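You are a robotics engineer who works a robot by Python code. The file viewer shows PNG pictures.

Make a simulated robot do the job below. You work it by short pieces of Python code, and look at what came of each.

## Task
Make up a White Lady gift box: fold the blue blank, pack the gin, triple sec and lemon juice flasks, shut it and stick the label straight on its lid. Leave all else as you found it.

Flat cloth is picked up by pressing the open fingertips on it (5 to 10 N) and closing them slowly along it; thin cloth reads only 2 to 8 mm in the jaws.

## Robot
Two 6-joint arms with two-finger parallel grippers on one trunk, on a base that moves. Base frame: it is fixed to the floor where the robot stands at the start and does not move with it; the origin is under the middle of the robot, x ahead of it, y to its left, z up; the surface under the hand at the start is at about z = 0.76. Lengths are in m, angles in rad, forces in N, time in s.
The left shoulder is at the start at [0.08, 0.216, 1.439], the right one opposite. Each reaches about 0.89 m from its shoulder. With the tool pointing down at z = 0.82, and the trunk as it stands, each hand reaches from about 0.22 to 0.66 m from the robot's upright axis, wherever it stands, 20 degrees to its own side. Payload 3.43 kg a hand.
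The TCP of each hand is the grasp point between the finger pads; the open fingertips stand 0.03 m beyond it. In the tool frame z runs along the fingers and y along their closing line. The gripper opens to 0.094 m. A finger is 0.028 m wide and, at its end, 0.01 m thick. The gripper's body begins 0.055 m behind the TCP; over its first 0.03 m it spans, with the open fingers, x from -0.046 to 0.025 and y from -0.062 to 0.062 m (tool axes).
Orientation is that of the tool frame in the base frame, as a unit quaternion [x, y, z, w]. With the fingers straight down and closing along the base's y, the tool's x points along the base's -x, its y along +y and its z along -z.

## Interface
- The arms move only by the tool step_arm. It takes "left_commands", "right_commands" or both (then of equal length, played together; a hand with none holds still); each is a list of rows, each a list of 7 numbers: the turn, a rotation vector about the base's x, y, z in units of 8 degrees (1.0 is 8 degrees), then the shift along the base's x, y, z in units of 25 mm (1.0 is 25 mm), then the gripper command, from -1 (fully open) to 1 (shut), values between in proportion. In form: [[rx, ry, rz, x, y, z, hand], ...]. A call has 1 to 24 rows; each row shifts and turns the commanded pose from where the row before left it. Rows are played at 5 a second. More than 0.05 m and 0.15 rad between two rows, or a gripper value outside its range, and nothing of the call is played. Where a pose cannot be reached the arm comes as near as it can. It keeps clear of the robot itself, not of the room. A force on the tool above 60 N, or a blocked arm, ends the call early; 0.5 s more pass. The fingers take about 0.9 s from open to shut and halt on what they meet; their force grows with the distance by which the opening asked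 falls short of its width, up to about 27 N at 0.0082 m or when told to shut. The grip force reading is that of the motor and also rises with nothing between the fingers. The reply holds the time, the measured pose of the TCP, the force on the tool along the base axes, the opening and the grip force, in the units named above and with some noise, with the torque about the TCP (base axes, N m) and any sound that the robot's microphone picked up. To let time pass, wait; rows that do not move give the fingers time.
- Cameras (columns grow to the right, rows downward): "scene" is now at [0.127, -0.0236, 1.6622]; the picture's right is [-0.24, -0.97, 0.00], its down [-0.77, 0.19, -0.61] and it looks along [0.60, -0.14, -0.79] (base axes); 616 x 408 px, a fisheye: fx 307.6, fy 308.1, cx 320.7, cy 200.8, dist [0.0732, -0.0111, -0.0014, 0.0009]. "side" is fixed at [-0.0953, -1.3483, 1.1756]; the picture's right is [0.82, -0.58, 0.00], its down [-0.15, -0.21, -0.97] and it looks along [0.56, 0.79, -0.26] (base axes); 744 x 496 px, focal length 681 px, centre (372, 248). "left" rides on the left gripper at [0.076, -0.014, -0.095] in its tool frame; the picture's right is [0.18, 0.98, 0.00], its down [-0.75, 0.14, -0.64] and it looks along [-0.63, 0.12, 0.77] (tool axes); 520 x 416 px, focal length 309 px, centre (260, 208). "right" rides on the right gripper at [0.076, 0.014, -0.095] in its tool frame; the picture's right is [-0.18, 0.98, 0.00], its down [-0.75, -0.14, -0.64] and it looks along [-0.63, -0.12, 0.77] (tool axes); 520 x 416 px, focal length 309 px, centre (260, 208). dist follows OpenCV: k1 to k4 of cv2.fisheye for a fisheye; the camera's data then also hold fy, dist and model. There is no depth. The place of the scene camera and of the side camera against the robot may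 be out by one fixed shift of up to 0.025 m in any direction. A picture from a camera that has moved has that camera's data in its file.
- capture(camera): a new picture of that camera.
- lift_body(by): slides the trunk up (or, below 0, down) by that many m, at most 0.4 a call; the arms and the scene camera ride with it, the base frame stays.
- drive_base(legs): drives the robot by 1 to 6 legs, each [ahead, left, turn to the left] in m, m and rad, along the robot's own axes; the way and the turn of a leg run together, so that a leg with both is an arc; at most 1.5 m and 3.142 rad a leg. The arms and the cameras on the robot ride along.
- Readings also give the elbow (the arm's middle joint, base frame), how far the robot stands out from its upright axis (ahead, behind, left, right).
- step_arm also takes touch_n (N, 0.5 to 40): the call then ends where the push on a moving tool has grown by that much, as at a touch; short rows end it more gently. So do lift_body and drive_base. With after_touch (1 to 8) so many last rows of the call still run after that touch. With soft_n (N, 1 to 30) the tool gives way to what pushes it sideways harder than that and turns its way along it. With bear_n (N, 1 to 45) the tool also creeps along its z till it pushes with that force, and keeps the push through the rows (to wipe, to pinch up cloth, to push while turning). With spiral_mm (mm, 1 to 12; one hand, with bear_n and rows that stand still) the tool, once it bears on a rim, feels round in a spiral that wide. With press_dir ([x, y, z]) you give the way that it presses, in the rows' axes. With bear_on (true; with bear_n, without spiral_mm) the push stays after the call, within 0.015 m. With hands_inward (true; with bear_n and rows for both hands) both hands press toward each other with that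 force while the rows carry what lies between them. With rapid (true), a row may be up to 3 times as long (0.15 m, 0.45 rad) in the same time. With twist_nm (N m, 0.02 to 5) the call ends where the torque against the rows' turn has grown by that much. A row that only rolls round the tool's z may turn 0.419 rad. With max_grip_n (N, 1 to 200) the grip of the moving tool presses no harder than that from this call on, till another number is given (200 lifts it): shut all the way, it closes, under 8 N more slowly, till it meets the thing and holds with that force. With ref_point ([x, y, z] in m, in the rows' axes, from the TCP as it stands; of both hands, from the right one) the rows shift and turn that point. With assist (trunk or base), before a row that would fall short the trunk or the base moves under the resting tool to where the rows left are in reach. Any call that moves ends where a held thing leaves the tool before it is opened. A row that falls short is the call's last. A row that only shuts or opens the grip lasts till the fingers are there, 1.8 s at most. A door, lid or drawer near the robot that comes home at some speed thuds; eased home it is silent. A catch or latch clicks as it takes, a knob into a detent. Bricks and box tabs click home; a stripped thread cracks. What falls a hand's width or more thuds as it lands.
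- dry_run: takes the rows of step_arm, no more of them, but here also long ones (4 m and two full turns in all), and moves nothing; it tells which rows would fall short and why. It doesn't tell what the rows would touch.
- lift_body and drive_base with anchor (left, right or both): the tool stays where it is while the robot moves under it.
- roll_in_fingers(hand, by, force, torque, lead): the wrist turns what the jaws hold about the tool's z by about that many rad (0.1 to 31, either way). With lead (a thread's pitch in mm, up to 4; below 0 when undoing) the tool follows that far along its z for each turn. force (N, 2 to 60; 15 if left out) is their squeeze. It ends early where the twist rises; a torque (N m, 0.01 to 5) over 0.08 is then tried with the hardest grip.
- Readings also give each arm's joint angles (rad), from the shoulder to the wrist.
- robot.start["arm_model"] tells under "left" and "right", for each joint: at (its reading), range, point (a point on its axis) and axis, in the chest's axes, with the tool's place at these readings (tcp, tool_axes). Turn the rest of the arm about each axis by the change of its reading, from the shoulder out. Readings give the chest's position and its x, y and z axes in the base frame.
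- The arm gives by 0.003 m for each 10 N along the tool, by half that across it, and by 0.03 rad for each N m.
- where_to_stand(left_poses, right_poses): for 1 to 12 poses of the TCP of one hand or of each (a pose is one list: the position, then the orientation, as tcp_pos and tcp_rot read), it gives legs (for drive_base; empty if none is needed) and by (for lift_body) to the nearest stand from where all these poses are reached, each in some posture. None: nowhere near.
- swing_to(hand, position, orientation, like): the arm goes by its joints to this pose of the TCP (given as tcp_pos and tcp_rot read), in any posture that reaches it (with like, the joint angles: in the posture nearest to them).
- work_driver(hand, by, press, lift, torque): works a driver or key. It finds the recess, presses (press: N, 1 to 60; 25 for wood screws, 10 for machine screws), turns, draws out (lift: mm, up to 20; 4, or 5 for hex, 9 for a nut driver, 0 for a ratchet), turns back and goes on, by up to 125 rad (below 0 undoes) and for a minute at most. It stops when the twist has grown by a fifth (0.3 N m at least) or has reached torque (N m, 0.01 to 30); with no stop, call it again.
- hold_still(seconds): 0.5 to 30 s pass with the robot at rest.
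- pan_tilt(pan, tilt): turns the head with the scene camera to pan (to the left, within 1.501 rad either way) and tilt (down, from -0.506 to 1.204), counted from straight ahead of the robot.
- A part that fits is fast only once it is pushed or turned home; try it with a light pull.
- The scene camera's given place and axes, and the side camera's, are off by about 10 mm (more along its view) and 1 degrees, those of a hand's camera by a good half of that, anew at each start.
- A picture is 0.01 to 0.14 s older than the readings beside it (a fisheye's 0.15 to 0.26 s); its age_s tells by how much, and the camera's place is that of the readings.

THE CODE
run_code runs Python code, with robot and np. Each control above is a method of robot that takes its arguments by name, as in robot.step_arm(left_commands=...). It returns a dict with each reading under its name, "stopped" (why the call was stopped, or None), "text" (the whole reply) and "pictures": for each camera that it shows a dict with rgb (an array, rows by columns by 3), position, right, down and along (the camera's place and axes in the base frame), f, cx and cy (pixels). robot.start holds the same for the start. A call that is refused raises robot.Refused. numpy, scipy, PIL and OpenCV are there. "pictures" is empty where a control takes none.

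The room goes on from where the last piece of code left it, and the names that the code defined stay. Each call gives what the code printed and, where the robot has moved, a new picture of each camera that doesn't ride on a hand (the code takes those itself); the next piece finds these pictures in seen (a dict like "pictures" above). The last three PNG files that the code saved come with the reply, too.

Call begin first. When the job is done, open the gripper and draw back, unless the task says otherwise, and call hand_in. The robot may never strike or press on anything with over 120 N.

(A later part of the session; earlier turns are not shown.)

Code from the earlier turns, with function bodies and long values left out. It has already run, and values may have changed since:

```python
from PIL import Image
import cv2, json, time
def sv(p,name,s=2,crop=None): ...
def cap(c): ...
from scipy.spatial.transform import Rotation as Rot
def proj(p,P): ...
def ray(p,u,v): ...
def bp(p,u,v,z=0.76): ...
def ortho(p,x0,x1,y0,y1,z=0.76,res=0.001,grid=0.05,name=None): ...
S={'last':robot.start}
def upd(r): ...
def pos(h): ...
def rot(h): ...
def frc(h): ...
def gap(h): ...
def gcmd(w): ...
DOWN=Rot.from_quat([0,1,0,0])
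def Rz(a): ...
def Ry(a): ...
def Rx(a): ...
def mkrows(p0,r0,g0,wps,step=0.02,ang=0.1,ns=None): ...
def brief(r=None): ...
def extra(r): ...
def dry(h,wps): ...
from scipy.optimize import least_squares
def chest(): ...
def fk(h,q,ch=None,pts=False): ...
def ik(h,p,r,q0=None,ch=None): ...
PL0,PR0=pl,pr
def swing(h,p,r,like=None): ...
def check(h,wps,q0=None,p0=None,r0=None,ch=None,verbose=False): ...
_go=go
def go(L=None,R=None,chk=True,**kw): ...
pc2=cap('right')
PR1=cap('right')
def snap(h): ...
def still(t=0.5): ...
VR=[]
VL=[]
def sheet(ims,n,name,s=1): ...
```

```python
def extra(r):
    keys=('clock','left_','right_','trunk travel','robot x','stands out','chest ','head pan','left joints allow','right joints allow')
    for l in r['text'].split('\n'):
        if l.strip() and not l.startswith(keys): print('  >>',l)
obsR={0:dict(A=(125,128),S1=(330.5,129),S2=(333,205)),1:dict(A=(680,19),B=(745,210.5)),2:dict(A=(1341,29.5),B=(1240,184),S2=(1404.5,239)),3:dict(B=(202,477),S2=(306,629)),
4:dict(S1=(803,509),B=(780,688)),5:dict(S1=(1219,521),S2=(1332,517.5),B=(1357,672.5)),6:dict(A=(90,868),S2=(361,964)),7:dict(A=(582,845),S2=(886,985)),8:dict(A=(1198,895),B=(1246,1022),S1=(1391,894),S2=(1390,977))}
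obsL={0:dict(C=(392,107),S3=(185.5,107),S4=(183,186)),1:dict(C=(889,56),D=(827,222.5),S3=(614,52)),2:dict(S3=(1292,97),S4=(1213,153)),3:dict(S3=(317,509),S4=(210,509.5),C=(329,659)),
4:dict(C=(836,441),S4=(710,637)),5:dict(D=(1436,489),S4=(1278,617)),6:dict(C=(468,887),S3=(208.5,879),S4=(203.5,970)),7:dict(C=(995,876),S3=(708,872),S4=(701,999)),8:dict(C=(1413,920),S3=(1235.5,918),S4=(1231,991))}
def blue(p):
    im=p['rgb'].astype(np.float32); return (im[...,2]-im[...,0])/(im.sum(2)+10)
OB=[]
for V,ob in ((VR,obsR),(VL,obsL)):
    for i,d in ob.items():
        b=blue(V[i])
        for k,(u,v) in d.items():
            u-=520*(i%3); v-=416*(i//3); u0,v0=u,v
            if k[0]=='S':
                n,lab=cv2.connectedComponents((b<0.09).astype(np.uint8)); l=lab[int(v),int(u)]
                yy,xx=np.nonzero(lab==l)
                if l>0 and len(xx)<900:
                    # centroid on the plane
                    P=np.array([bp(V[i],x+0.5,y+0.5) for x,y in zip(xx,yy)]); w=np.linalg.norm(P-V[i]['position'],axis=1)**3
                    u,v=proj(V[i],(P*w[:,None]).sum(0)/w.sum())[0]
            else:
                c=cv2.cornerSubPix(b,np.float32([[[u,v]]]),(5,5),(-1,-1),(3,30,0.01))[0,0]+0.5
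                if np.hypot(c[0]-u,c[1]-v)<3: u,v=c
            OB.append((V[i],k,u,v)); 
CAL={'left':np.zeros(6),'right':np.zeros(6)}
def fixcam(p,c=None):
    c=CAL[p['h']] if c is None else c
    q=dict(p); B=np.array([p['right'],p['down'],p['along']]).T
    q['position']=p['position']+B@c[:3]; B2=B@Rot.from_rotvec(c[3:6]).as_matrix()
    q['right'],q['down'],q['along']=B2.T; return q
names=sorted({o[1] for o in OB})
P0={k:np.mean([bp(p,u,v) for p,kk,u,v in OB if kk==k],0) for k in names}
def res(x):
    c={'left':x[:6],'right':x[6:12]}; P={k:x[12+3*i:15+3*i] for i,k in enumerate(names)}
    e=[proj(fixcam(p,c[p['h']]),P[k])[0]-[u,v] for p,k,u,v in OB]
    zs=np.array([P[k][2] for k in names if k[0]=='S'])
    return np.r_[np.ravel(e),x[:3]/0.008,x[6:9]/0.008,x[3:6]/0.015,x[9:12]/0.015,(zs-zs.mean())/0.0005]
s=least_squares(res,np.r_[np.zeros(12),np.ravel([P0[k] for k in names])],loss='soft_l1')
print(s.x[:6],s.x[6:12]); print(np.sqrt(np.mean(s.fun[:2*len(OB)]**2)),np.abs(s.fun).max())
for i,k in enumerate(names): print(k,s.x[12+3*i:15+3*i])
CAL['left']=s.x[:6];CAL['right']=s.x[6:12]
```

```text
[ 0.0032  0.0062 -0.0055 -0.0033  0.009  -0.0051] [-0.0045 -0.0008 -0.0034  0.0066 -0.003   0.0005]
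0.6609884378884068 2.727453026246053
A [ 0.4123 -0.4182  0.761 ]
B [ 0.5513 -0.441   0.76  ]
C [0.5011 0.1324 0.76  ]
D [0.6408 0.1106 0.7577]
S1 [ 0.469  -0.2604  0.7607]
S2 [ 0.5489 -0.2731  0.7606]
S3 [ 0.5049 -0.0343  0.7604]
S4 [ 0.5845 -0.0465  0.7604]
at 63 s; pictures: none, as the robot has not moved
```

```python
O=np.array([0.5268,-0.1536,0.758]); WR=Rz(-8.95)
def Wp(u,v=None,w=None):
    x=np.array([u,v,w],float) if v is not None else np.asarray(u,float)
    return O+WR.apply(x)
def toW(p): return WR.inv().apply(np.asarray(p)-O)
def wpos(h): return toW(pos(h))
def wrot(h): return WR.inv()*rot(h)
def wf(h): return WR.inv().apply(frc(h))
def tip(h): return wpos(h)+wrot(h).apply([0,0,0.03])
_snap=snap
def snap(h):
    if h in('left','right'): return fixcam(_snap(h))
    return cap(h)
def brief(r=None):
    r=r or S['last']
    for h in ('left','right'):
        print(h[0].upper(),'tip',tip(h),'z',wrot(h).apply([0,0,1]).round(2),'y',wrot(h).apply([0,1,0]).round(2),'F',wf(h).round(1),'gap',gap(h),'gf',S['last'][h+'_finger_force'])
    if r.get('stopped'): print('STOP',r['stopped'])
def T(t,R=None,g=None):
    # waypoint from fingertip-centre position and rotation in the work frame
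    return (Wp(np.asarray(t,float)-R.apply([0,0,0.03])),WR*R,g)
def orthoW(p,u0,u1,v0,v1,w=0.002,res=0.0005,grid=0.05,name=None,raw=False):
    us=np.arange(u1,u0,-res); vs=np.arange(v1,v0,-res)
    X,Y=np.meshgrid(us,vs,indexing='ij')
    uv=(proj(p,Wp(np.c_[X.ravel(),Y.ravel(),np.full(X.size,w)]))-0.5).astype(np.float32)
    im=np.ascontiguousarray(cv2.remap(p['rgb'],uv[:,0].reshape(X.shape),uv[:,1].reshape(X.shape),cv2.INTER_CUBIC))
    if raw: return im,uv.reshape(X.shape+(2,))
    return gridW(im,u0,u1,v0,v1,res,grid,name)
def gridW(im,u0,u1,v0,v1,res,grid,name):
    if grid:
        for x in np.arange(np.ceil(u0/grid)*grid,u1,grid):
            r=int(round((u1-x)/res)); cv2.putText(im,'%.2f'%x,(2,r+4),0,0.4,(255,0,0),1)
            for y in np.arange(np.ceil(v0/grid)*grid,v1,grid):
                c=int(round((v1-y)/res)); cv2.drawMarker(im,(c,r),(255,60,60),0,5,1)
        for y in np.arange(np.ceil(v0/grid)*grid,v1,grid):
            c=int(round((v1-y)/res)); cv2.putText(im,'%.2f'%y,(c-18,12),0,0.4,(255,0,0),1)
    if name: Image.fromarray(im).save(name)
    return im
def basepose():
    x,y,hd=S['last']['robot x, y, heading']; p=toW([x,y,0]); return p[0],p[1],np.degrees(hd)+8.95
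def drive_to(u,v,hd=0,**kw):
    u0,v0,h0=basepose(); d=Rz(-h0).apply([u-u0,v-v0,0]); legs=[]
    if np.hypot(d[0],d[1])>0.003: legs.append([float(d[0]),float(d[1]),0.0])
    if abs(hd-h0)>0.7: legs.append([0.0,0.0,float(np.radians(hd-h0))])
    r=upd(robot.drive_base(legs=legs,**kw)); extra(r); print('base',np.round(basepose(),3),r['stopped']); return r
def lift(by,**kw):
    r=upd(robot.lift_body(by=by,**kw)); extra(r); print('chest',r['chest position'],r['stopped']); return r
print(basepose())
drive_to(-0.50,0.0,0)
r=upd(robot.pan_tilt(pan=0,tilt=1.05)); brief()
```

```text
(np.float64(-0.5453366021942625), np.float64(0.07132909860089863), np.float64(8.835408440973834))
base [-0.501 -0.002  0.126] None
L tip [-0.0196  0.0202  0.1623] z [-0.  0. -1.] y [0.15 0.99 0.  ] F [0.3 0.  0. ] gap 0.0942 gf 0.0
R tip [-0.0461 -0.3803  0.1404] z [ 0.  0. -1.] y [0.15 0.99 0.  ] F [-0.   0.2 -0.6] gap 0.0939 gf 0.1
at 66 s; pictures: scene, side
```

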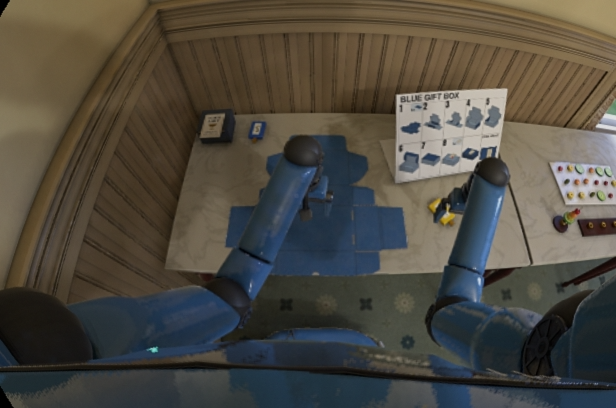

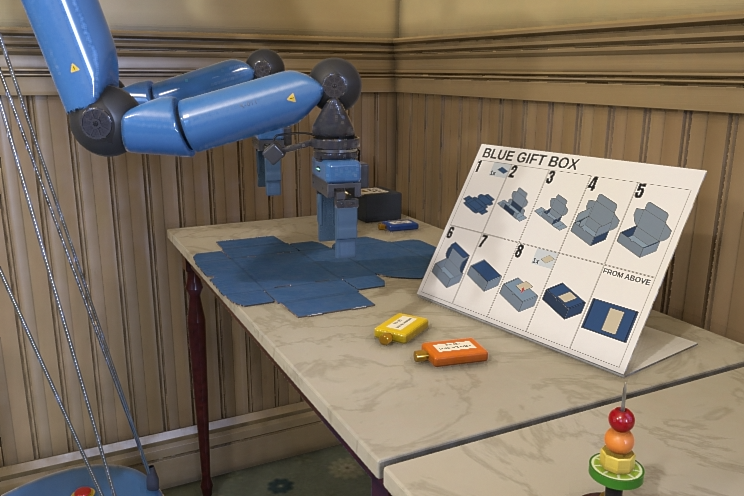

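```python
M=[]
def view(h,t,R,step=0.03):
    go(**{h[0].upper():T(t,R,-1)},quiet=True,step=step,ang=0.14); still(); p=snap(h); return p
M.append(view('left',[-0.13,0.10,0.12],DOWN))
M.append(view('right',[-0.13,-0.12,0.12],DOWN))
M.append(view('left',[-0.02,0.17,0.15],DOWN))
M.append(view('right',[-0.02,-0.17,0.15],DOWN))
M.append(view('left',[0.15,0.10,0.20],Ry(-10)*DOWN))
M.append(view('right',[0.15,-0.12,0.20],Ry(-10)*DOWN))
M.append(view('left',[0.24,0.22,0.24],Ry(-30)*DOWN))
sheet(M[4:],2,'l.png',1.5)
def gmask(h):
    m=np.zeros((416,520),np.uint8)
    if h=='left': P=[(0,0),(520,0),(520,250),(450,250),(400,170),(365,135),(343,138),(326,185),(340,248),(130,218),(160,160),(157,97),(125,97),(80,125),(5,200),(0,200)]
    else: P=[(0,0),(520,0),(520,228),(498,228),(440,145),(390,113),(363,118),(366,185),(395,258),(172,282),(192,203),(170,152),(148,155),(108,195),(55,283),(0,283)]
    cv2.fillPoly(m,[np.int32(P)],255); return m
def mosaic(V,u0,u1,v0,v1,w=0.002,res=0.0006,name='o.png'):
    best=None
    for p in V:
        im,uv=orthoW(p,u0,u1,v0,v1,w,res,raw=True)
        m=cv2.remap(gmask(p['h']),uv[...,0],uv[...,1],cv2.INTER_NEAREST)>0
        us=np.arange(u1,u0,-res); vs=np.arange(v1,v0,-res); X,Y=np.meshgrid(us,vs,indexing='ij'); c=toW(p['position'])
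        d=np.sqrt((X-c[0])**2+(Y-c[1])**2+c[2]**2); sc=np.where(m,c[2]/d**2,0)
        if best is None: best=sc; out=im*m[...,None]
        else: k=sc>best; out[k]=im[k]; best=np.maximum(best,sc)
    return gridW(np.ascontiguousarray(out),u0,u1,v0,v1,res,0.05,name)
mosaic(M+[fixcam(p) for p in VL+VR],-0.18,0.52,-0.40,0.40);
```

```text
at 83 s; pictures: scene, side, l.png, o.png
```

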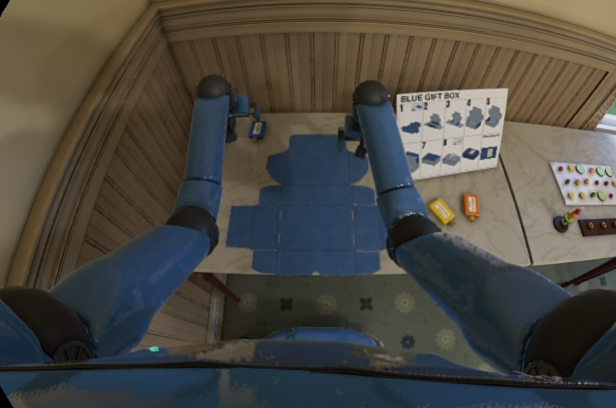

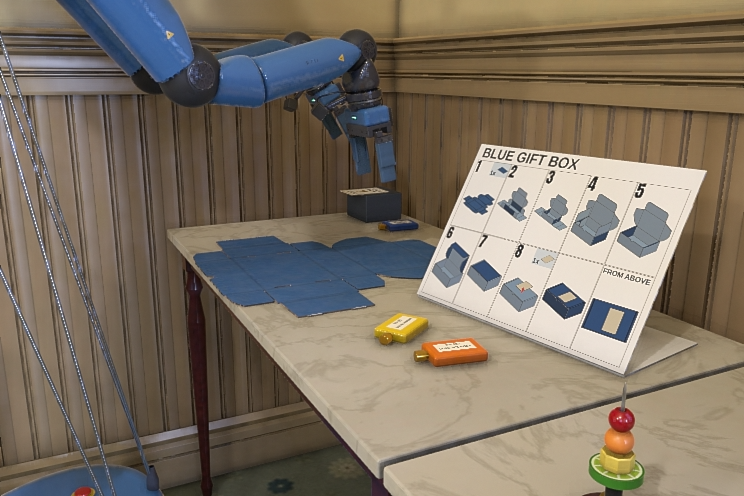

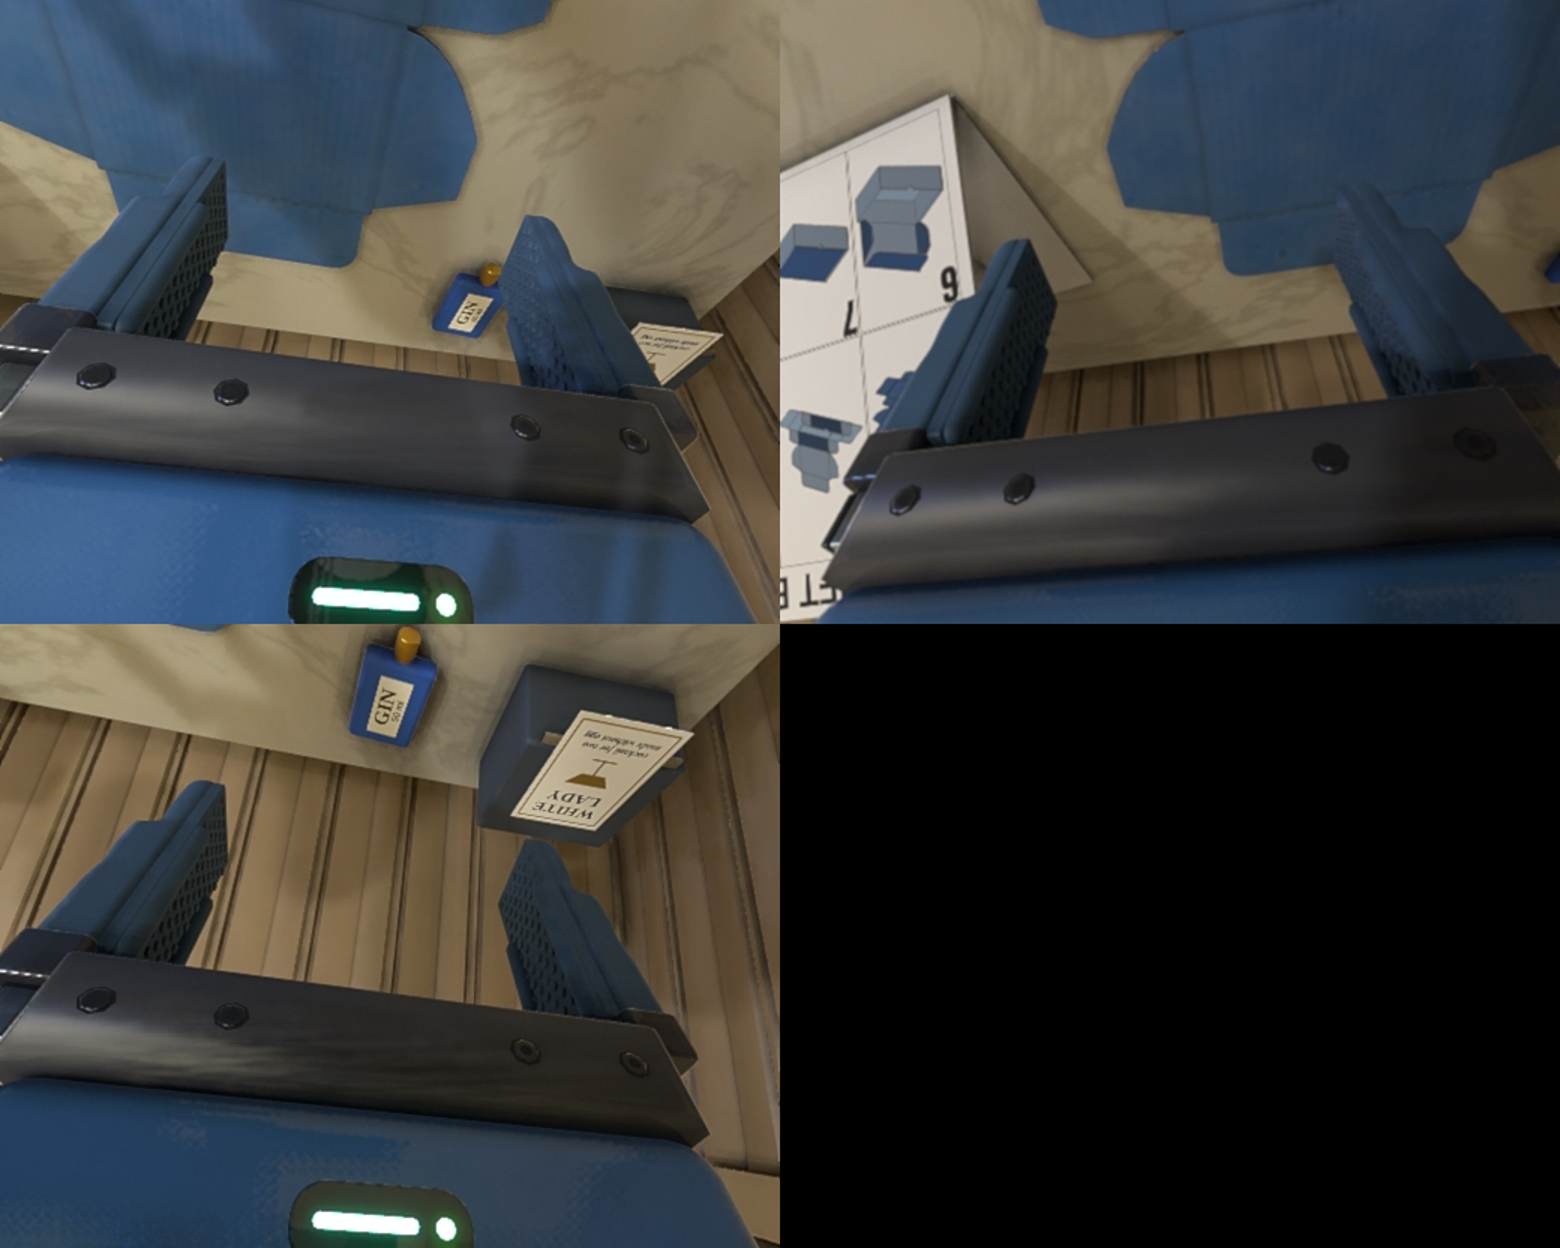

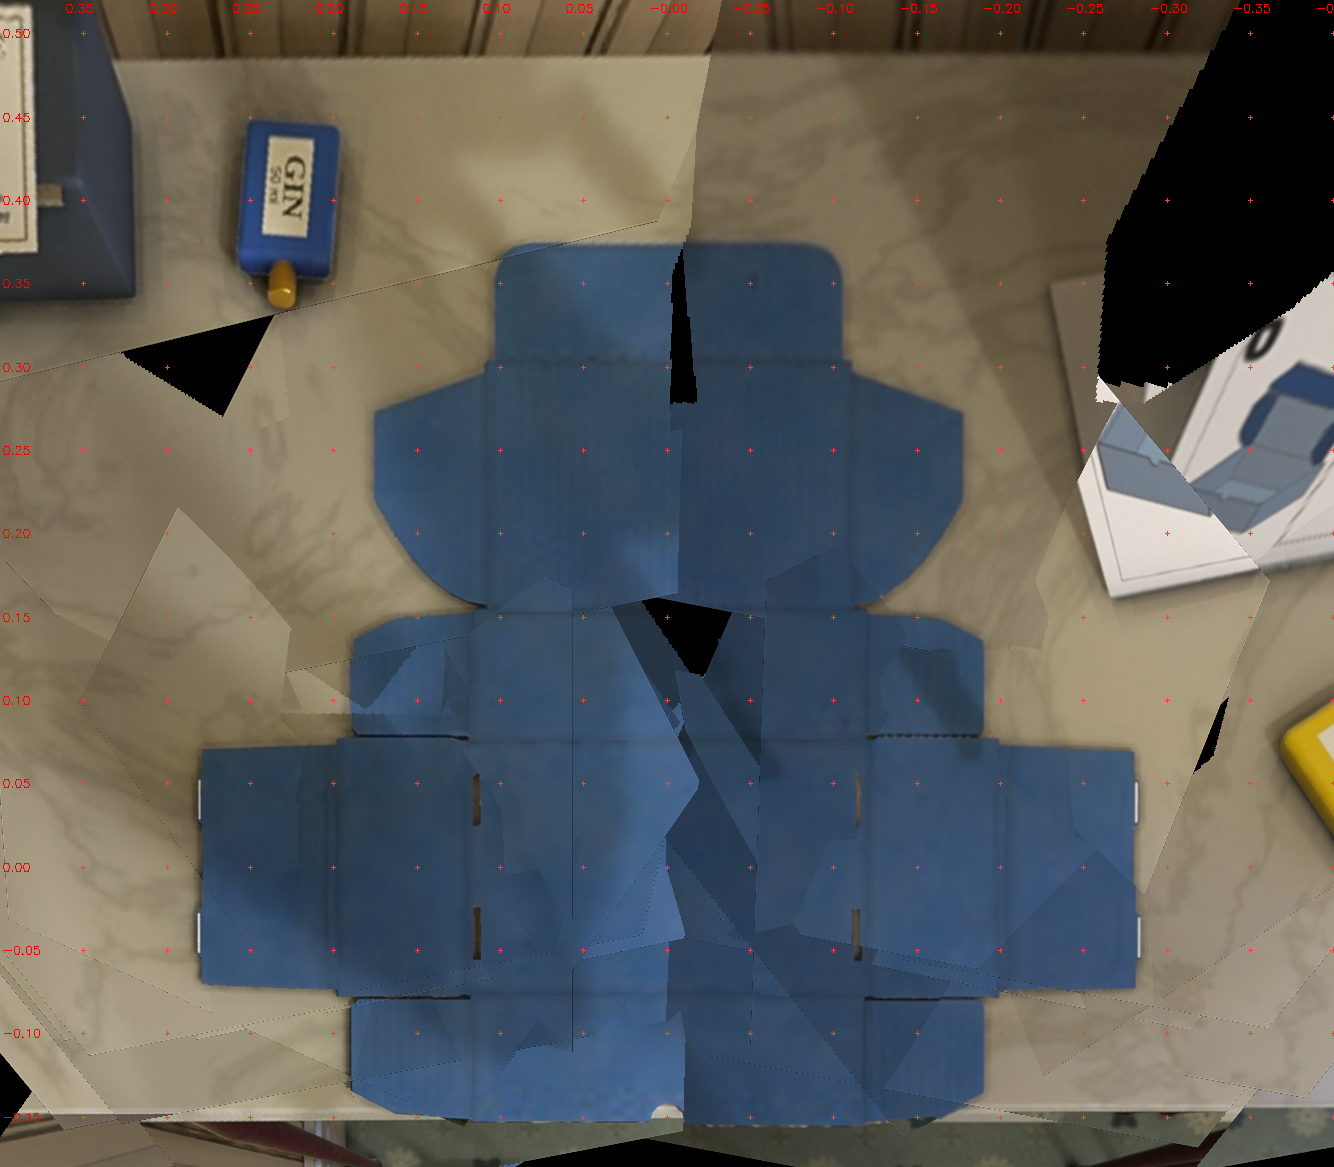

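```python
go(L=T([0.0,0.26,0.10],DOWN,1),R=T([-0.02,-0.08,0.10],DOWN,1),step=0.03,quiet=True)
go(L=T([-0.11,0.25,0.02],DOWN,1),R=T([-0.02,-0.08,0.02],DOWN,1),hold=2)
def touch(h,d,n=3,step=0.002,**kw):
    r=go(**{h[0].upper():(pos(h)+WR.apply(d),None,None)},step=step,touch_n=n,quiet=True,**kw)
    print(h,'touch:',r['stopped'],tip(h),wf(h)); return r
touch('left',[0,0,-0.024]); still(); brief()
touch('right',[0,0,-0.024]); still(); brief()
```

```text
L tip [-0.1114  0.252   0.0193] z [-0.01 -0.   -1.  ] y [ 0.  1. -0.] F [-0.6 -0.4 -0.1] gap 0.0 gf 21.7
R tip [-0.0186 -0.0796  0.0209] z [ 0.  0. -1.] y [-0.  1.  0.] F [0.6 0.1 0.1] gap 0.0001 gf 22.0
  >> stopped in row 12 (left hand): the force on the tool changed by as much as was asked; the commanded pose now lies on the row's line, as far along as the tool got
left touch: stopped in row 12 (left hand): the force on the tool changed by as much as was asked; the commanded pose now lies on the row's line, as far along as the tool got [-0.1122  0.2515  0.0015] [0.0677 0.2131 0.6   ]
L tip [-0.1122  0.2515  0.0015] z [-0.01 -0.   -1.  ] y [ 0.  1. -0.] F [ 0.1 -0.4  0.8] gap 0.0 gf 20.8
R tip [-0.0188 -0.0797  0.0211] z [ 0.  0. -1.] y [-0.  1.  0.] F [-0.6  0.   0.1] gap 0.0001 gf 21.2
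  >> stopped in row 10 (right hand): the force on the tool changed by as much as was asked; the commanded pose now lies on the row's line, as far along as the tool got
right touch: stopped in row 10 (right hand): the force on the tool changed by as much as was asked; the commanded pose now lies on the row's line, as far along as the tool got [-0.0197 -0.0785  0.0056] [-0.4682 -0.8836  0.7   ]
L tip [-0.1124  0.2515  0.0015] z [-0.01 -0.   -1.  ] y [ 0.  1. -0.] F [-1.  -1.3  0.1] gap 0.0 gf 20.5
R tip [-0.0197 -0.0785  0.0056] z [ 0.  0. -1.] y [-0.  1.  0.] F [ 0.3 -1.   1.1] gap 0.0001 gf 21.0
at 94 s; pictures: scene, side
```

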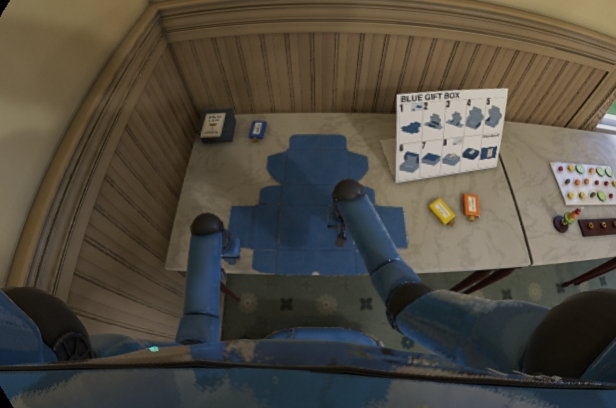

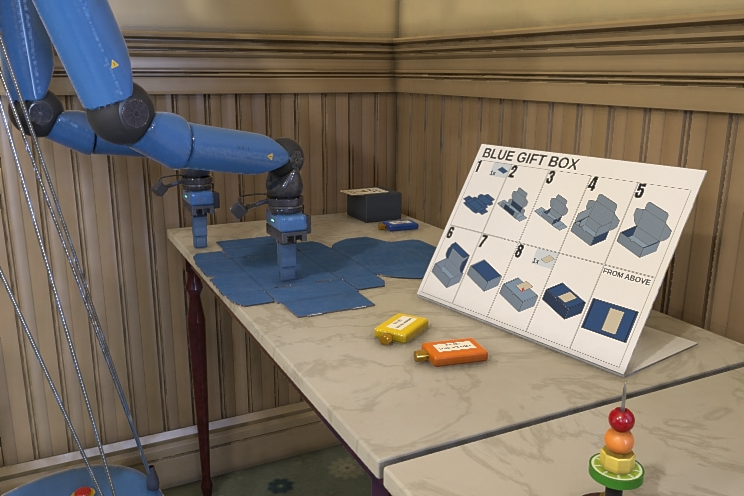

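```python
O[2]=0.760
pl=snap('left'); pr=snap('right'); sheet([pl,pr],2,'l.png',1.5)
pd=cap('side'); sv(pd,'d.png',5,(140,140,380,320))
go(L=T([-0.06,0.16,0.06],Rz(-70)*DOWN,1),step=0.03,ang=0.14); still()
pl=snap('left'); sv(pl,'r.png',2)
```

```text
L tip [-0.0608  0.1596  0.0601] z [-0. -0. -1.] y [ 0.94  0.35 -0.  ] F [-0.1  0.2 -0.4] gap 0.0 gf 20.7
R tip [-0.0195 -0.0784  0.0036] z [ 0.  0. -1.] y [-0.  1.  0.] F [-0.5 -0.6  1. ] gap 0.0001 gf 21.7
at 97 s; pictures: scene, side, l.png, d.png, r.png
```

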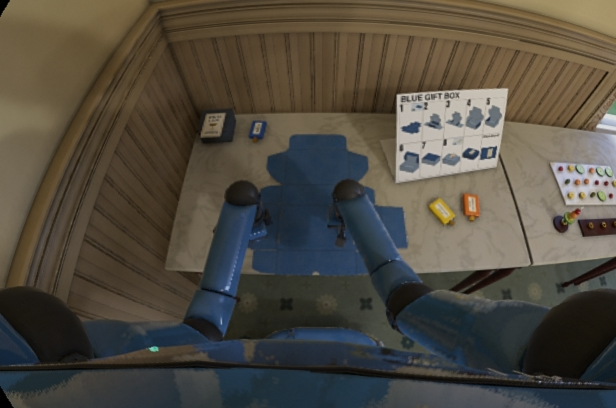

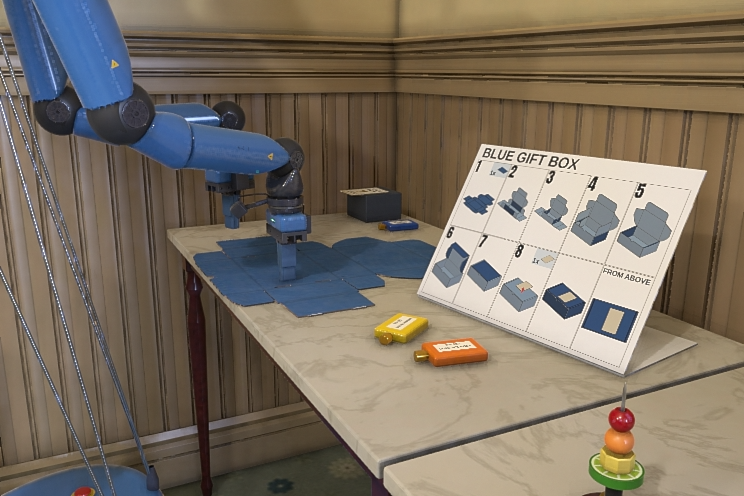

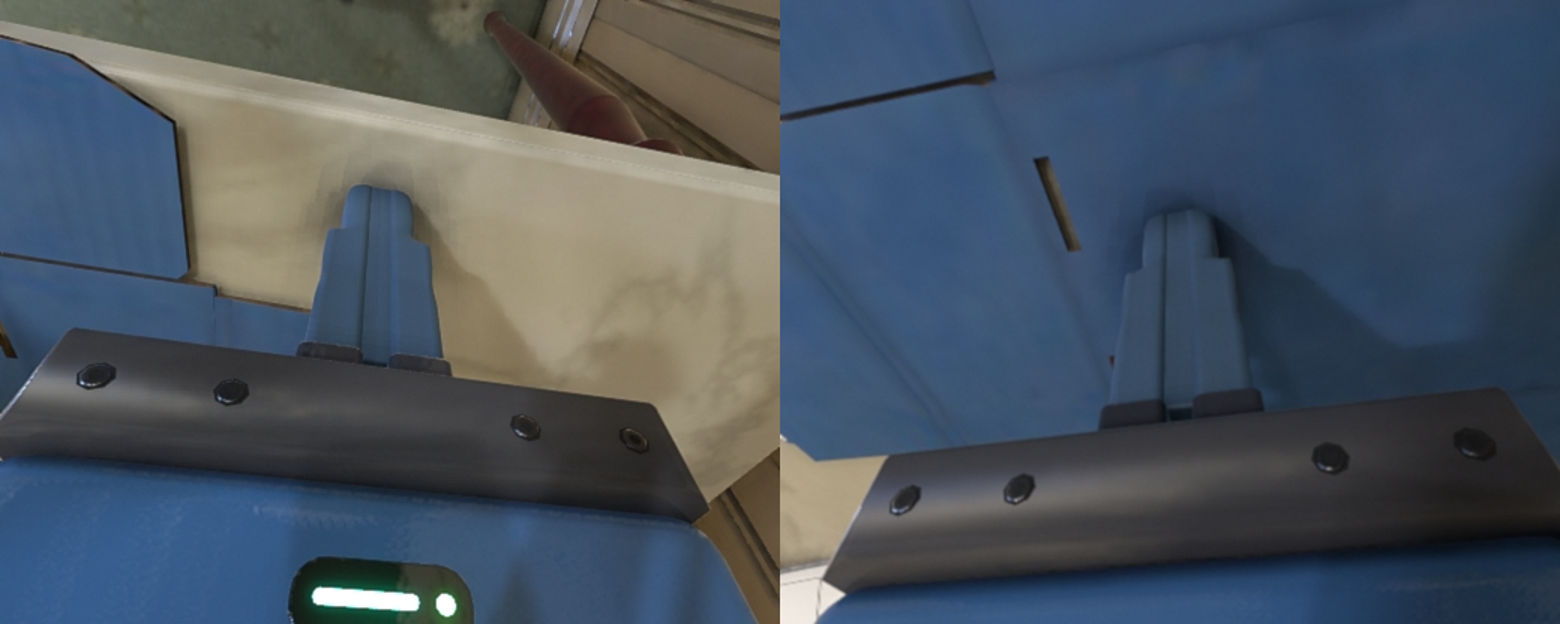

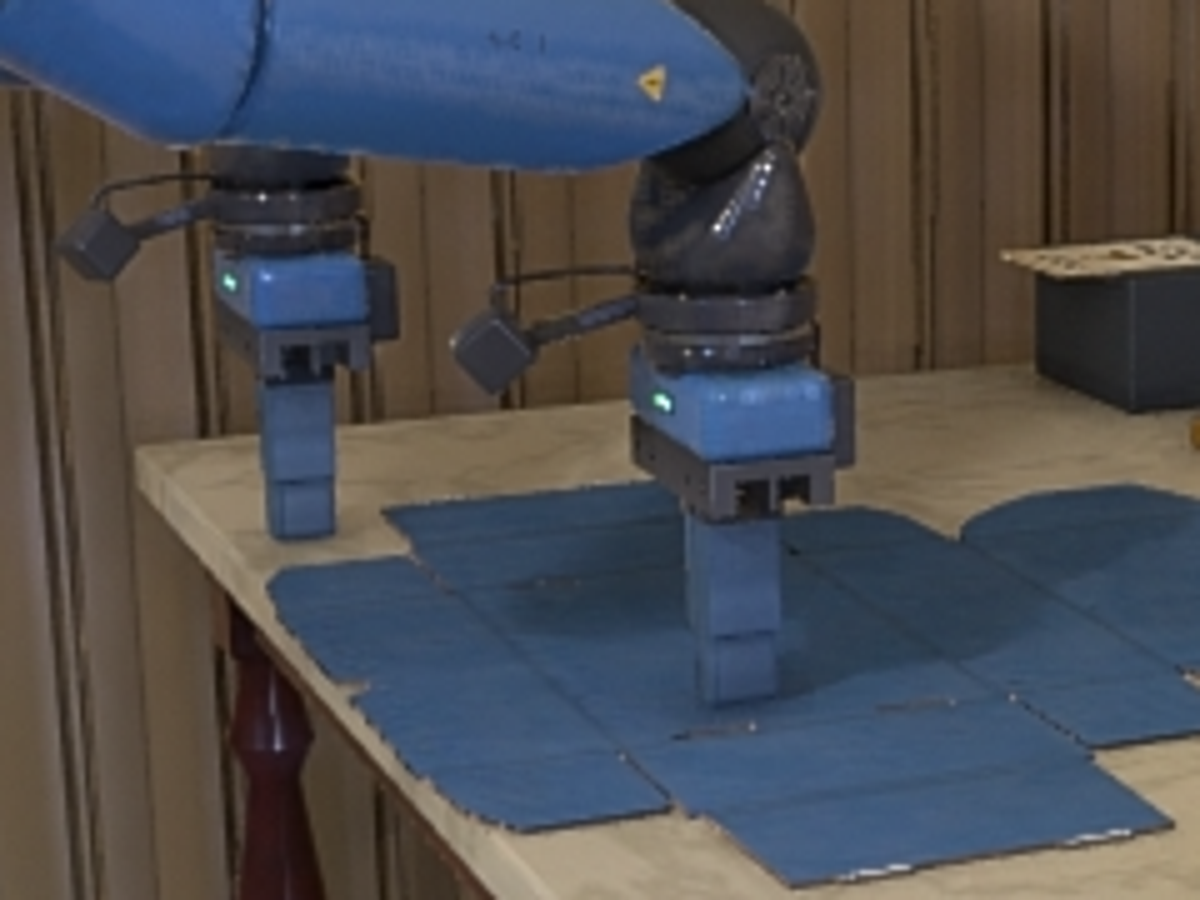

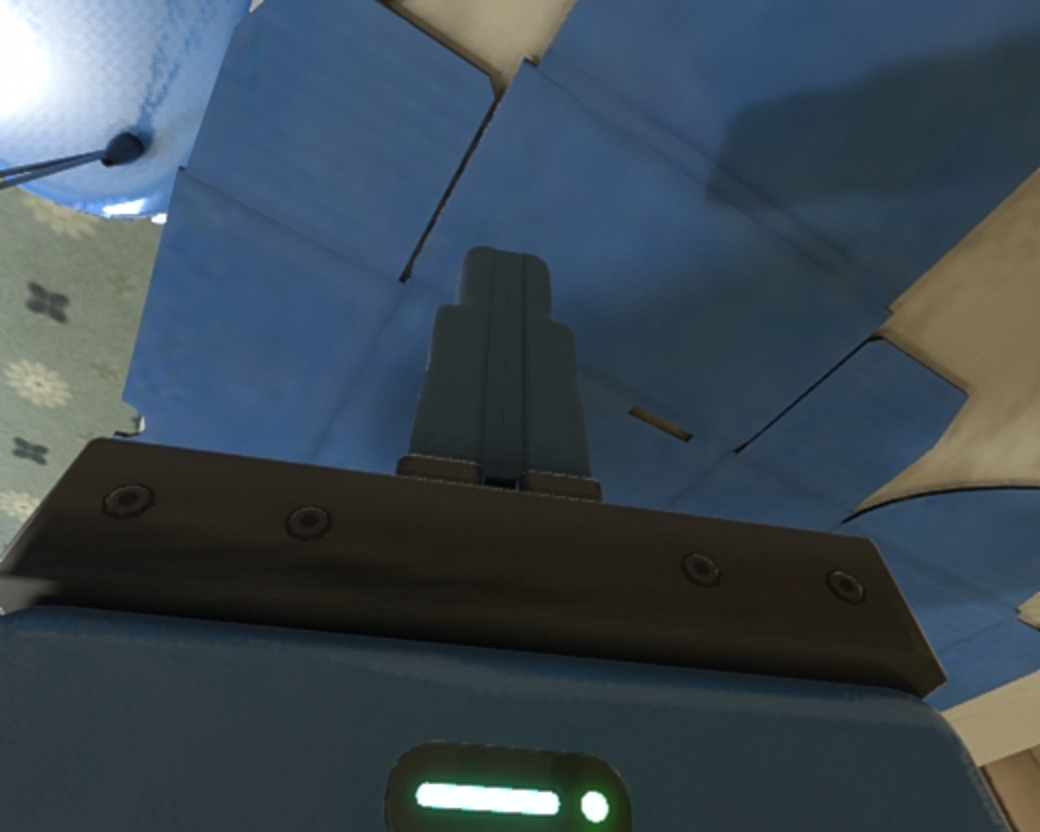

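```python
HZ=0.001
def mir(P,su=1,sv_=1): return [(su*a,sv_*b) for a,b in P]
ear=[(0.079,0.1185),(0.079,0.19),(0.136,0.19),(0.149,0.166),(0.152,0.1185)]
flap=[(0.156,0.11),(0.161,0.126),(0.174,0.145),(0.195,0.163),(0.222,0.177),(0.274,0.177),(0.296,0.11)]
PAN={'base':(None,None,None,[(-.0765,-.122),(-.0765,.122),(.0765,.122),(.0765,-.122)]),
'front':('base',(-.0765,0),(0,1,0),[(-.0765,-.1185),(-.0765,.1185),(-.153,.1185),(-.153,-.1185)]),
'back':('base',(.0765,0),(0,-1,0),[(.0765,-.1185),(.0765,.1185),(.154,.1185),(.154,-.1185)]),
'lid':('back',(.154,0),(0,-1,0),[(.154,-.11),(.154,.11),(.304,.11),(.304,-.11)]),
'tuck':('lid',(.304,0),(0,-1,0),[(.304,-.104),(.304,.104),(.355,.104),(.368,.098),(.374,.085),(.374,-.085),(.368,-.098),(.355,-.104)])}
for s_,n in ((1,'L'),(-1,'R')):
    PAN['ef'+n]=('front',(0,s_*.1185),(s_,0,0),mir(ear,-1,s_)); PAN['eb'+n]=('back',(0,s_*.1185),(s_,0,0),mir(ear,1,s_))
    PAN['fl'+n]=('lid',(0,s_*.11),(s_,0,0),mir(flap,1,s_))
    PAN['s'+n]=('base',(0,s_*.122),(s_,0,0),mir([(-.0775,.122),(.0775,.122),(.0775,.198),(-.0775,.198)],1,s_))
    PAN['sp'+n]=('s'+n,(0,s_*.198),(s_,0,0),mir([(-.074,.198),(.074,.198),(.074,.2045),(-.074,.2045)],1,s_))
    PAN['in'+n]=('sp'+n,(0,s_*.2045),(s_,0,0),mir([(-.074,.2045),(.074,.2045),(.0705,.28),(-.0705,.28)],1,s_))
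BX={k:0.0 for k in PAN}; BX.update(u=0.0,v=0.0,yaw=0.0)
def ptf(k,B=None):
    B=B or BX; par,hp,ax,_=PAN[k]
    if par is None: return Rz(B['yaw']).as_matrix(),np.array([B['u'],B['v'],HZ])
    Rp,tp=ptf(par,B); h=np.array([hp[0],hp[1],0]); Ri=Rot.from_rotvec(np.array(ax)*np.radians(B[k])).as_matrix()
    return Rp@Ri,Rp@(h-Ri@h)+tp
def ppt(k,a,b,c=0,B=None):
    Rm,t=ptf(k,B); return Rm@np.array([a,b,c])+t
def ppoly(k,B=None):
    Rm,t=ptf(k,B); return np.array([Rm@np.array([a,b,0])+t for a,b in PAN[k][3]])
def overlay(p,name=None,B=None,s=2,crop=None,keys=None,flip=None):
    im=cv2.resize(p['rgb'],None,fx=s,fy=s,interpolation=cv2.INTER_CUBIC)
    polys=[ppoly(k,B) for k in (keys or PAN)]+[np.array([ppt('base',su*a,sv_*b,0,B) for a,b in[(.025,.1125),(.056,.1125),(.056,.1165),(.025,.1165)]]) for su in(1,-1) for sv_ in(1,-1)]
    for P in polys:
        Q=np.concatenate([np.linspace(P[i],P[(i+1)%len(P)],max(2,int(np.linalg.norm(P[i]-P[(i+1)%len(P)])/0.003))) for i in range(len(P))])
        Q=Wp(Q); Q=Q[(Q-p['position'])@p['along']>0.02]
        if len(Q)==0: continue
        for u,v in proj(p,Q)*s:
            if 0<=u<im.shape[1] and 0<=v<im.shape[0]: cv2.circle(im,(int(u),int(v)),1 if s>2.4 else 0,(255,255,0),-1)
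    if crop: im=im[int(crop[1]*s):int(crop[3]*s),int(crop[0]*s):int(crop[2]*s)]
    if name: Image.fromarray(im).save(name)
    return im
def boxpts(lo,hi,d=0.004):
    g=[np.linspace(a,b,max(2,int((b-a)/d)+1)) for a,b in zip(lo,hi)]; X=np.array(np.meshgrid(*g,indexing='ij')).reshape(3,-1).T
    return X[np.any(np.isclose(X,lo)|np.isclose(X,hi),1)]
def gparts(h,g):
    s_=-1 if h=='left' else 1; P={}
    for n,k in(('f+',1),('f-',-1)):
        f=np.r_[boxpts([-.014,g/2,.005],[.014,g/2+.01,.03],.002),boxpts([-.014,g/2,-.055],[.014,g/2+.015,.005],.003)]; P[n]=f*[1,k,1]
    P['body']=np.r_[boxpts([-.028,-.062,-.112],[.025,.062,-.055],.005),boxpts([-.046,-.03,-.105],[-.028,.03,-.06],.005)]
    P['wrist']=boxpts([-.042,-.042,-.25],[.042,.042,-.112],.008)
    P['cam']=np.r_[boxpts([.066,s_*.014-.018,-.128],[.108,s_*.014+.018,-.084],.005),boxpts([.03,s_*.01-.008,-.135],[.075,s_*.01+.008,-.112],.006)]
    return P
def polydist(X,k,B=None):
    Rm,t=ptf(k,B); Y=(X-t)@Rm; P=np.array(PAN[k][3]); d=np.full(len(Y),9.); sg=[]
    for i in range(len(P)):
        a,b=P[i],P[(i+1)%len(P)]; e=b-a; tt=np.clip((Y[:,:2]-a)@e/(e@e),0,1); d=np.minimum(d,np.linalg.norm(Y[:,:2]-a-tt[:,None]*e,axis=1)); sg.append(e[0]*(Y[:,1]-a[1])-e[1]*(Y[:,0]-a[0]))
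    sg=np.array(sg); ins=np.all(sg>=0,0)|np.all(sg<=0,0); d[ins]=0
    return np.hypot(d,Y[:,2])
from scipy.spatial import cKDTree
def gcloud(h,t,R,g): return {n:np.asarray(t)+R.apply(X-[0,0,0.03]) for n,X in gparts(h,g).items()}
def clear(h,t,R,g=0,B=None,other=None,lim=0.008):
    out=[]; C=gcloud(h,t,R,g)
    for n,X in C.items():
        for k in PAN:
            d=polydist(X,k,B).min()
            if d<lim: out.append('%s-%s %.0f'%(n,k,d*1000))
        m=X[:,0]>-0.148
        if m.any() and X[m,2].min()<lim: out.append('%s-table %.0f'%(n,X[m,2].min()*1000))
    if other is not None:
        oh='right' if h=='left' else 'left'
        if other is True: other=(tip(oh),wrot(oh),gap(oh))
        d=cKDTree(np.concatenate(list(gcloud(oh,*other).values()))).query(np.concatenate(list(C.values())))[0].min()
        if d<0.04: out.append('OTHER %.0f'%(d*1000))
    return out
overlay(pl,'l.png'); overlay(seen['scene'],'s.png',s=4,crop=(200,110,430,290)); overlay(seen['side'],'d.png',s=4,crop=(160,190,460,340));
```

```text
at 97 s; pictures: l.png, s.png, d.png
```

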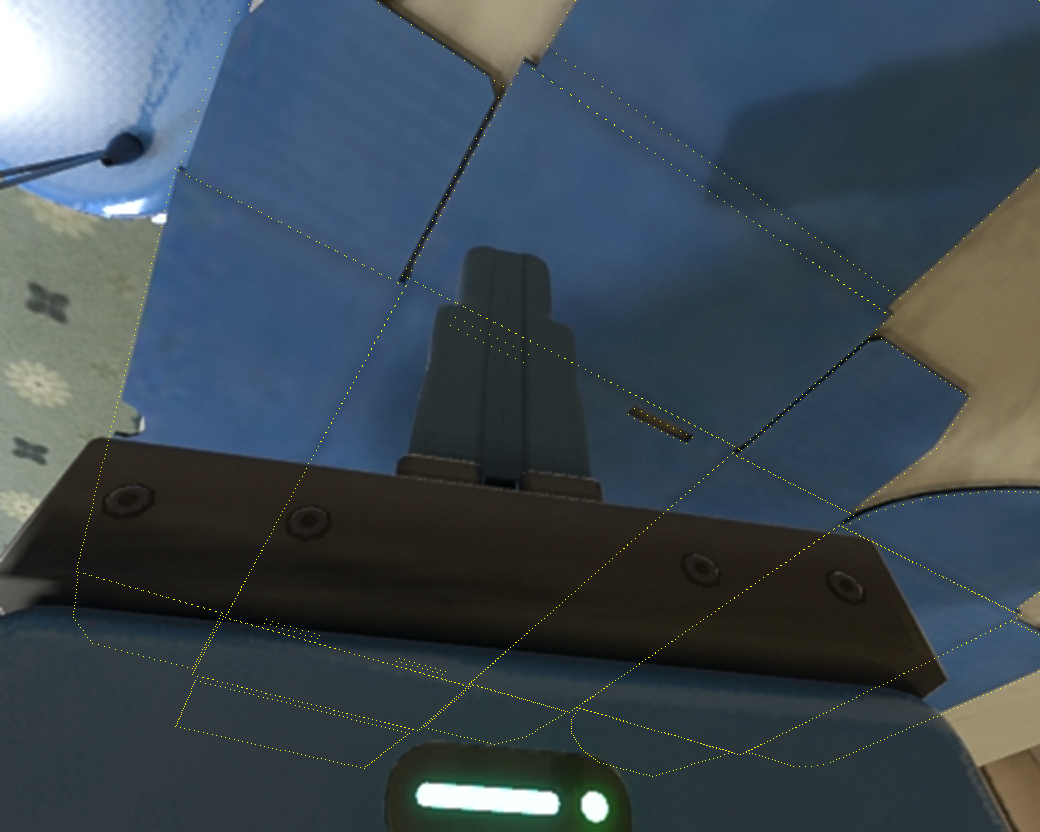

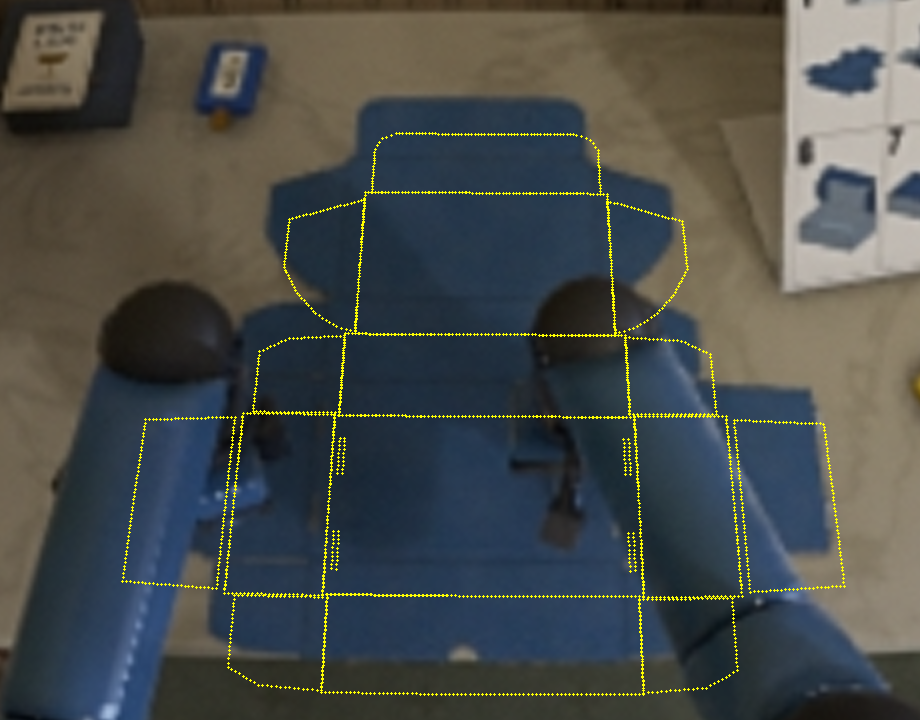

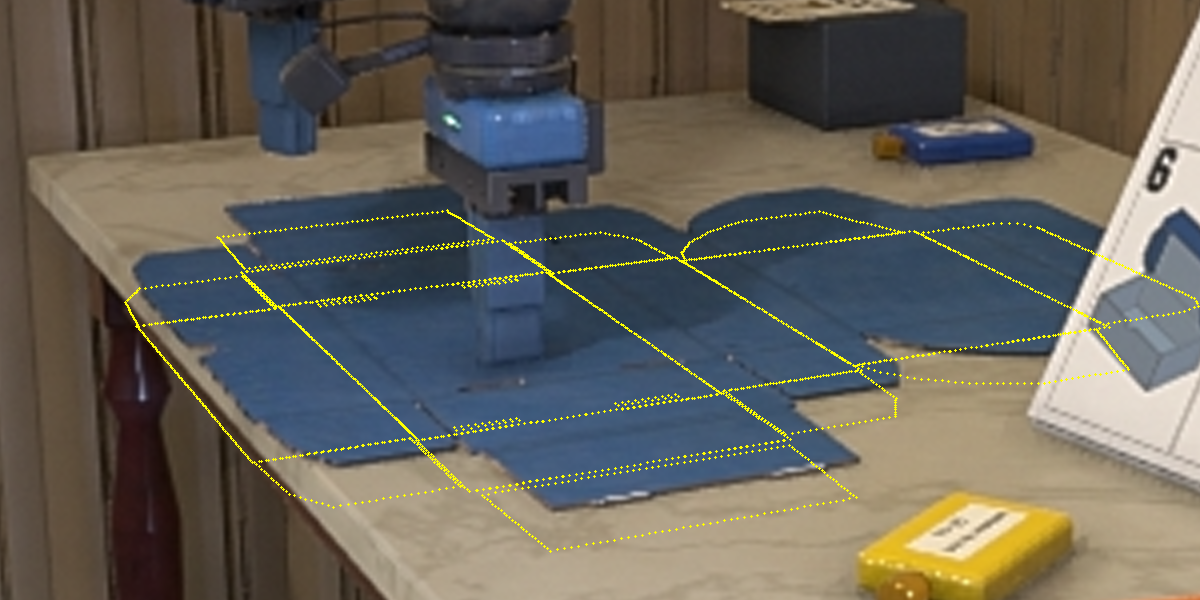

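```python
def calfixed(p,name,pts,off,s):
    p=dict(p); p['h']=name
    P=Wp(np.array([a for a,b in pts])); uv=np.array([b for a,b in pts])/s+off
    f=lambda c: np.r_[(proj(fixcam(p,c),P)-uv).ravel()/0.5,c[:3]/0.02,c[3:]/0.02]
    r=least_squares(f,np.zeros(6),loss='soft_l1'); print(name,r.x,np.abs(r.fun[:-6]).max()*0.5); CAL[name]=r.x
z=0.0015
calfixed(seen['side'],'side',[((-.0705,-.28,z),(553,508)),((.0705,-.28,z),(860,461)),((-.0705,.28,z),(225,207)),((.079,-.19,z),(795,398)),((.136,-.19,z),(899,384)),((-.079,-.19,z),(456,446)),((-.136,-.19,z),(335,464)),((-.0195,-.0884,.003),(512,362)),((-.0608,.1596,.06),(289,151)),((-.078,-.1185,z),(418,405)),((.078,-.1185,z),(731,357)),((.274,.177,z),(830,188))],np.array([160,190]),4)
calfixed(seen['scene'],'scene',[((.0705,-.28,z),(811,391)),((-.0705,-.28,z),(828,551)),((-.153,0,z),(463,660)),((.304,.11,z),(352,158)),((.304,-.11,z),(591,158)),((.274,.177,z),(272,186)),((.274,-.177,z),(670,187)),((-.136,.19,z),(211,634)),((.374,0,z),(471,99))],np.array([200,110]),4)
def snap(h):
    if h in('left','right'): return fixcam(_snap(h))
    p=dict(cap(h)); p['h']=h; return fixcam(p)
def autocrop(p,B=None,m=25):
    Q=proj(p,Wp(np.concatenate([ppoly(k,B) for k in PAN]))); H_,W_=p['rgb'].shape[:2]
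    return (max(0,int(Q[:,0].min()-m)),max(0,int(Q[:,1].min()-m)),min(W_,int(Q[:,0].max()+m)),min(H_,int(Q[:,1].max()+m)))
PIC={}
def show(ov=True):
    a=overlay(PIC['left'],s=1.5) if ov else cv2.resize(PIC['left']['rgb'],None,fx=1.5,fy=1.5); b=overlay(PIC['right'],s=1.5) if ov else cv2.resize(PIC['right']['rgb'],None,fx=1.5,fy=1.5)
    Image.fromarray(np.hstack([a[::-1,::-1],b[::-1,::-1]])).save('h.png')
    for c,n in(('scene','s.png'),('side','d.png')):
        cr=autocrop(PIC[c])
        if ov: overlay(PIC[c],n,s=4,crop=cr)
        else: sv(PIC[c],n,4,cr)
def look(ov=True):
    for c in('left','right','scene','side'): PIC[c]=snap(c)
    show(ov)
go(L=T([0.0,0.08,0.03],DOWN,1),R=T([0.0,-0.08,0.03],DOWN,1),step=0.03,ang=0.14); still(); look()
```

```text
side [ 0.0046  0.0231  0.008   0.0055 -0.0062 -0.0077] 1.674386278545171
scene [ 0.0144  0.0039  0.0034 -0.0241 -0.0008  0.0021] 0.6204973598341326
L tip [0.0027 0.081  0.032 ] z [ 0.  0. -1.] y [-0.  1.  0.] F [-0.5 -0.1 -1. ] gap 0.0 gf 21.1
R tip [ 0.0001 -0.0815  0.0297] z [ 0.  0. -1.] y [-0.  1.  0.] F [-0.4  0.  -0.3] gap 0.0001 gf 21.1
at 100 s; pictures: scene, side, h.png, s.png, d.png
```

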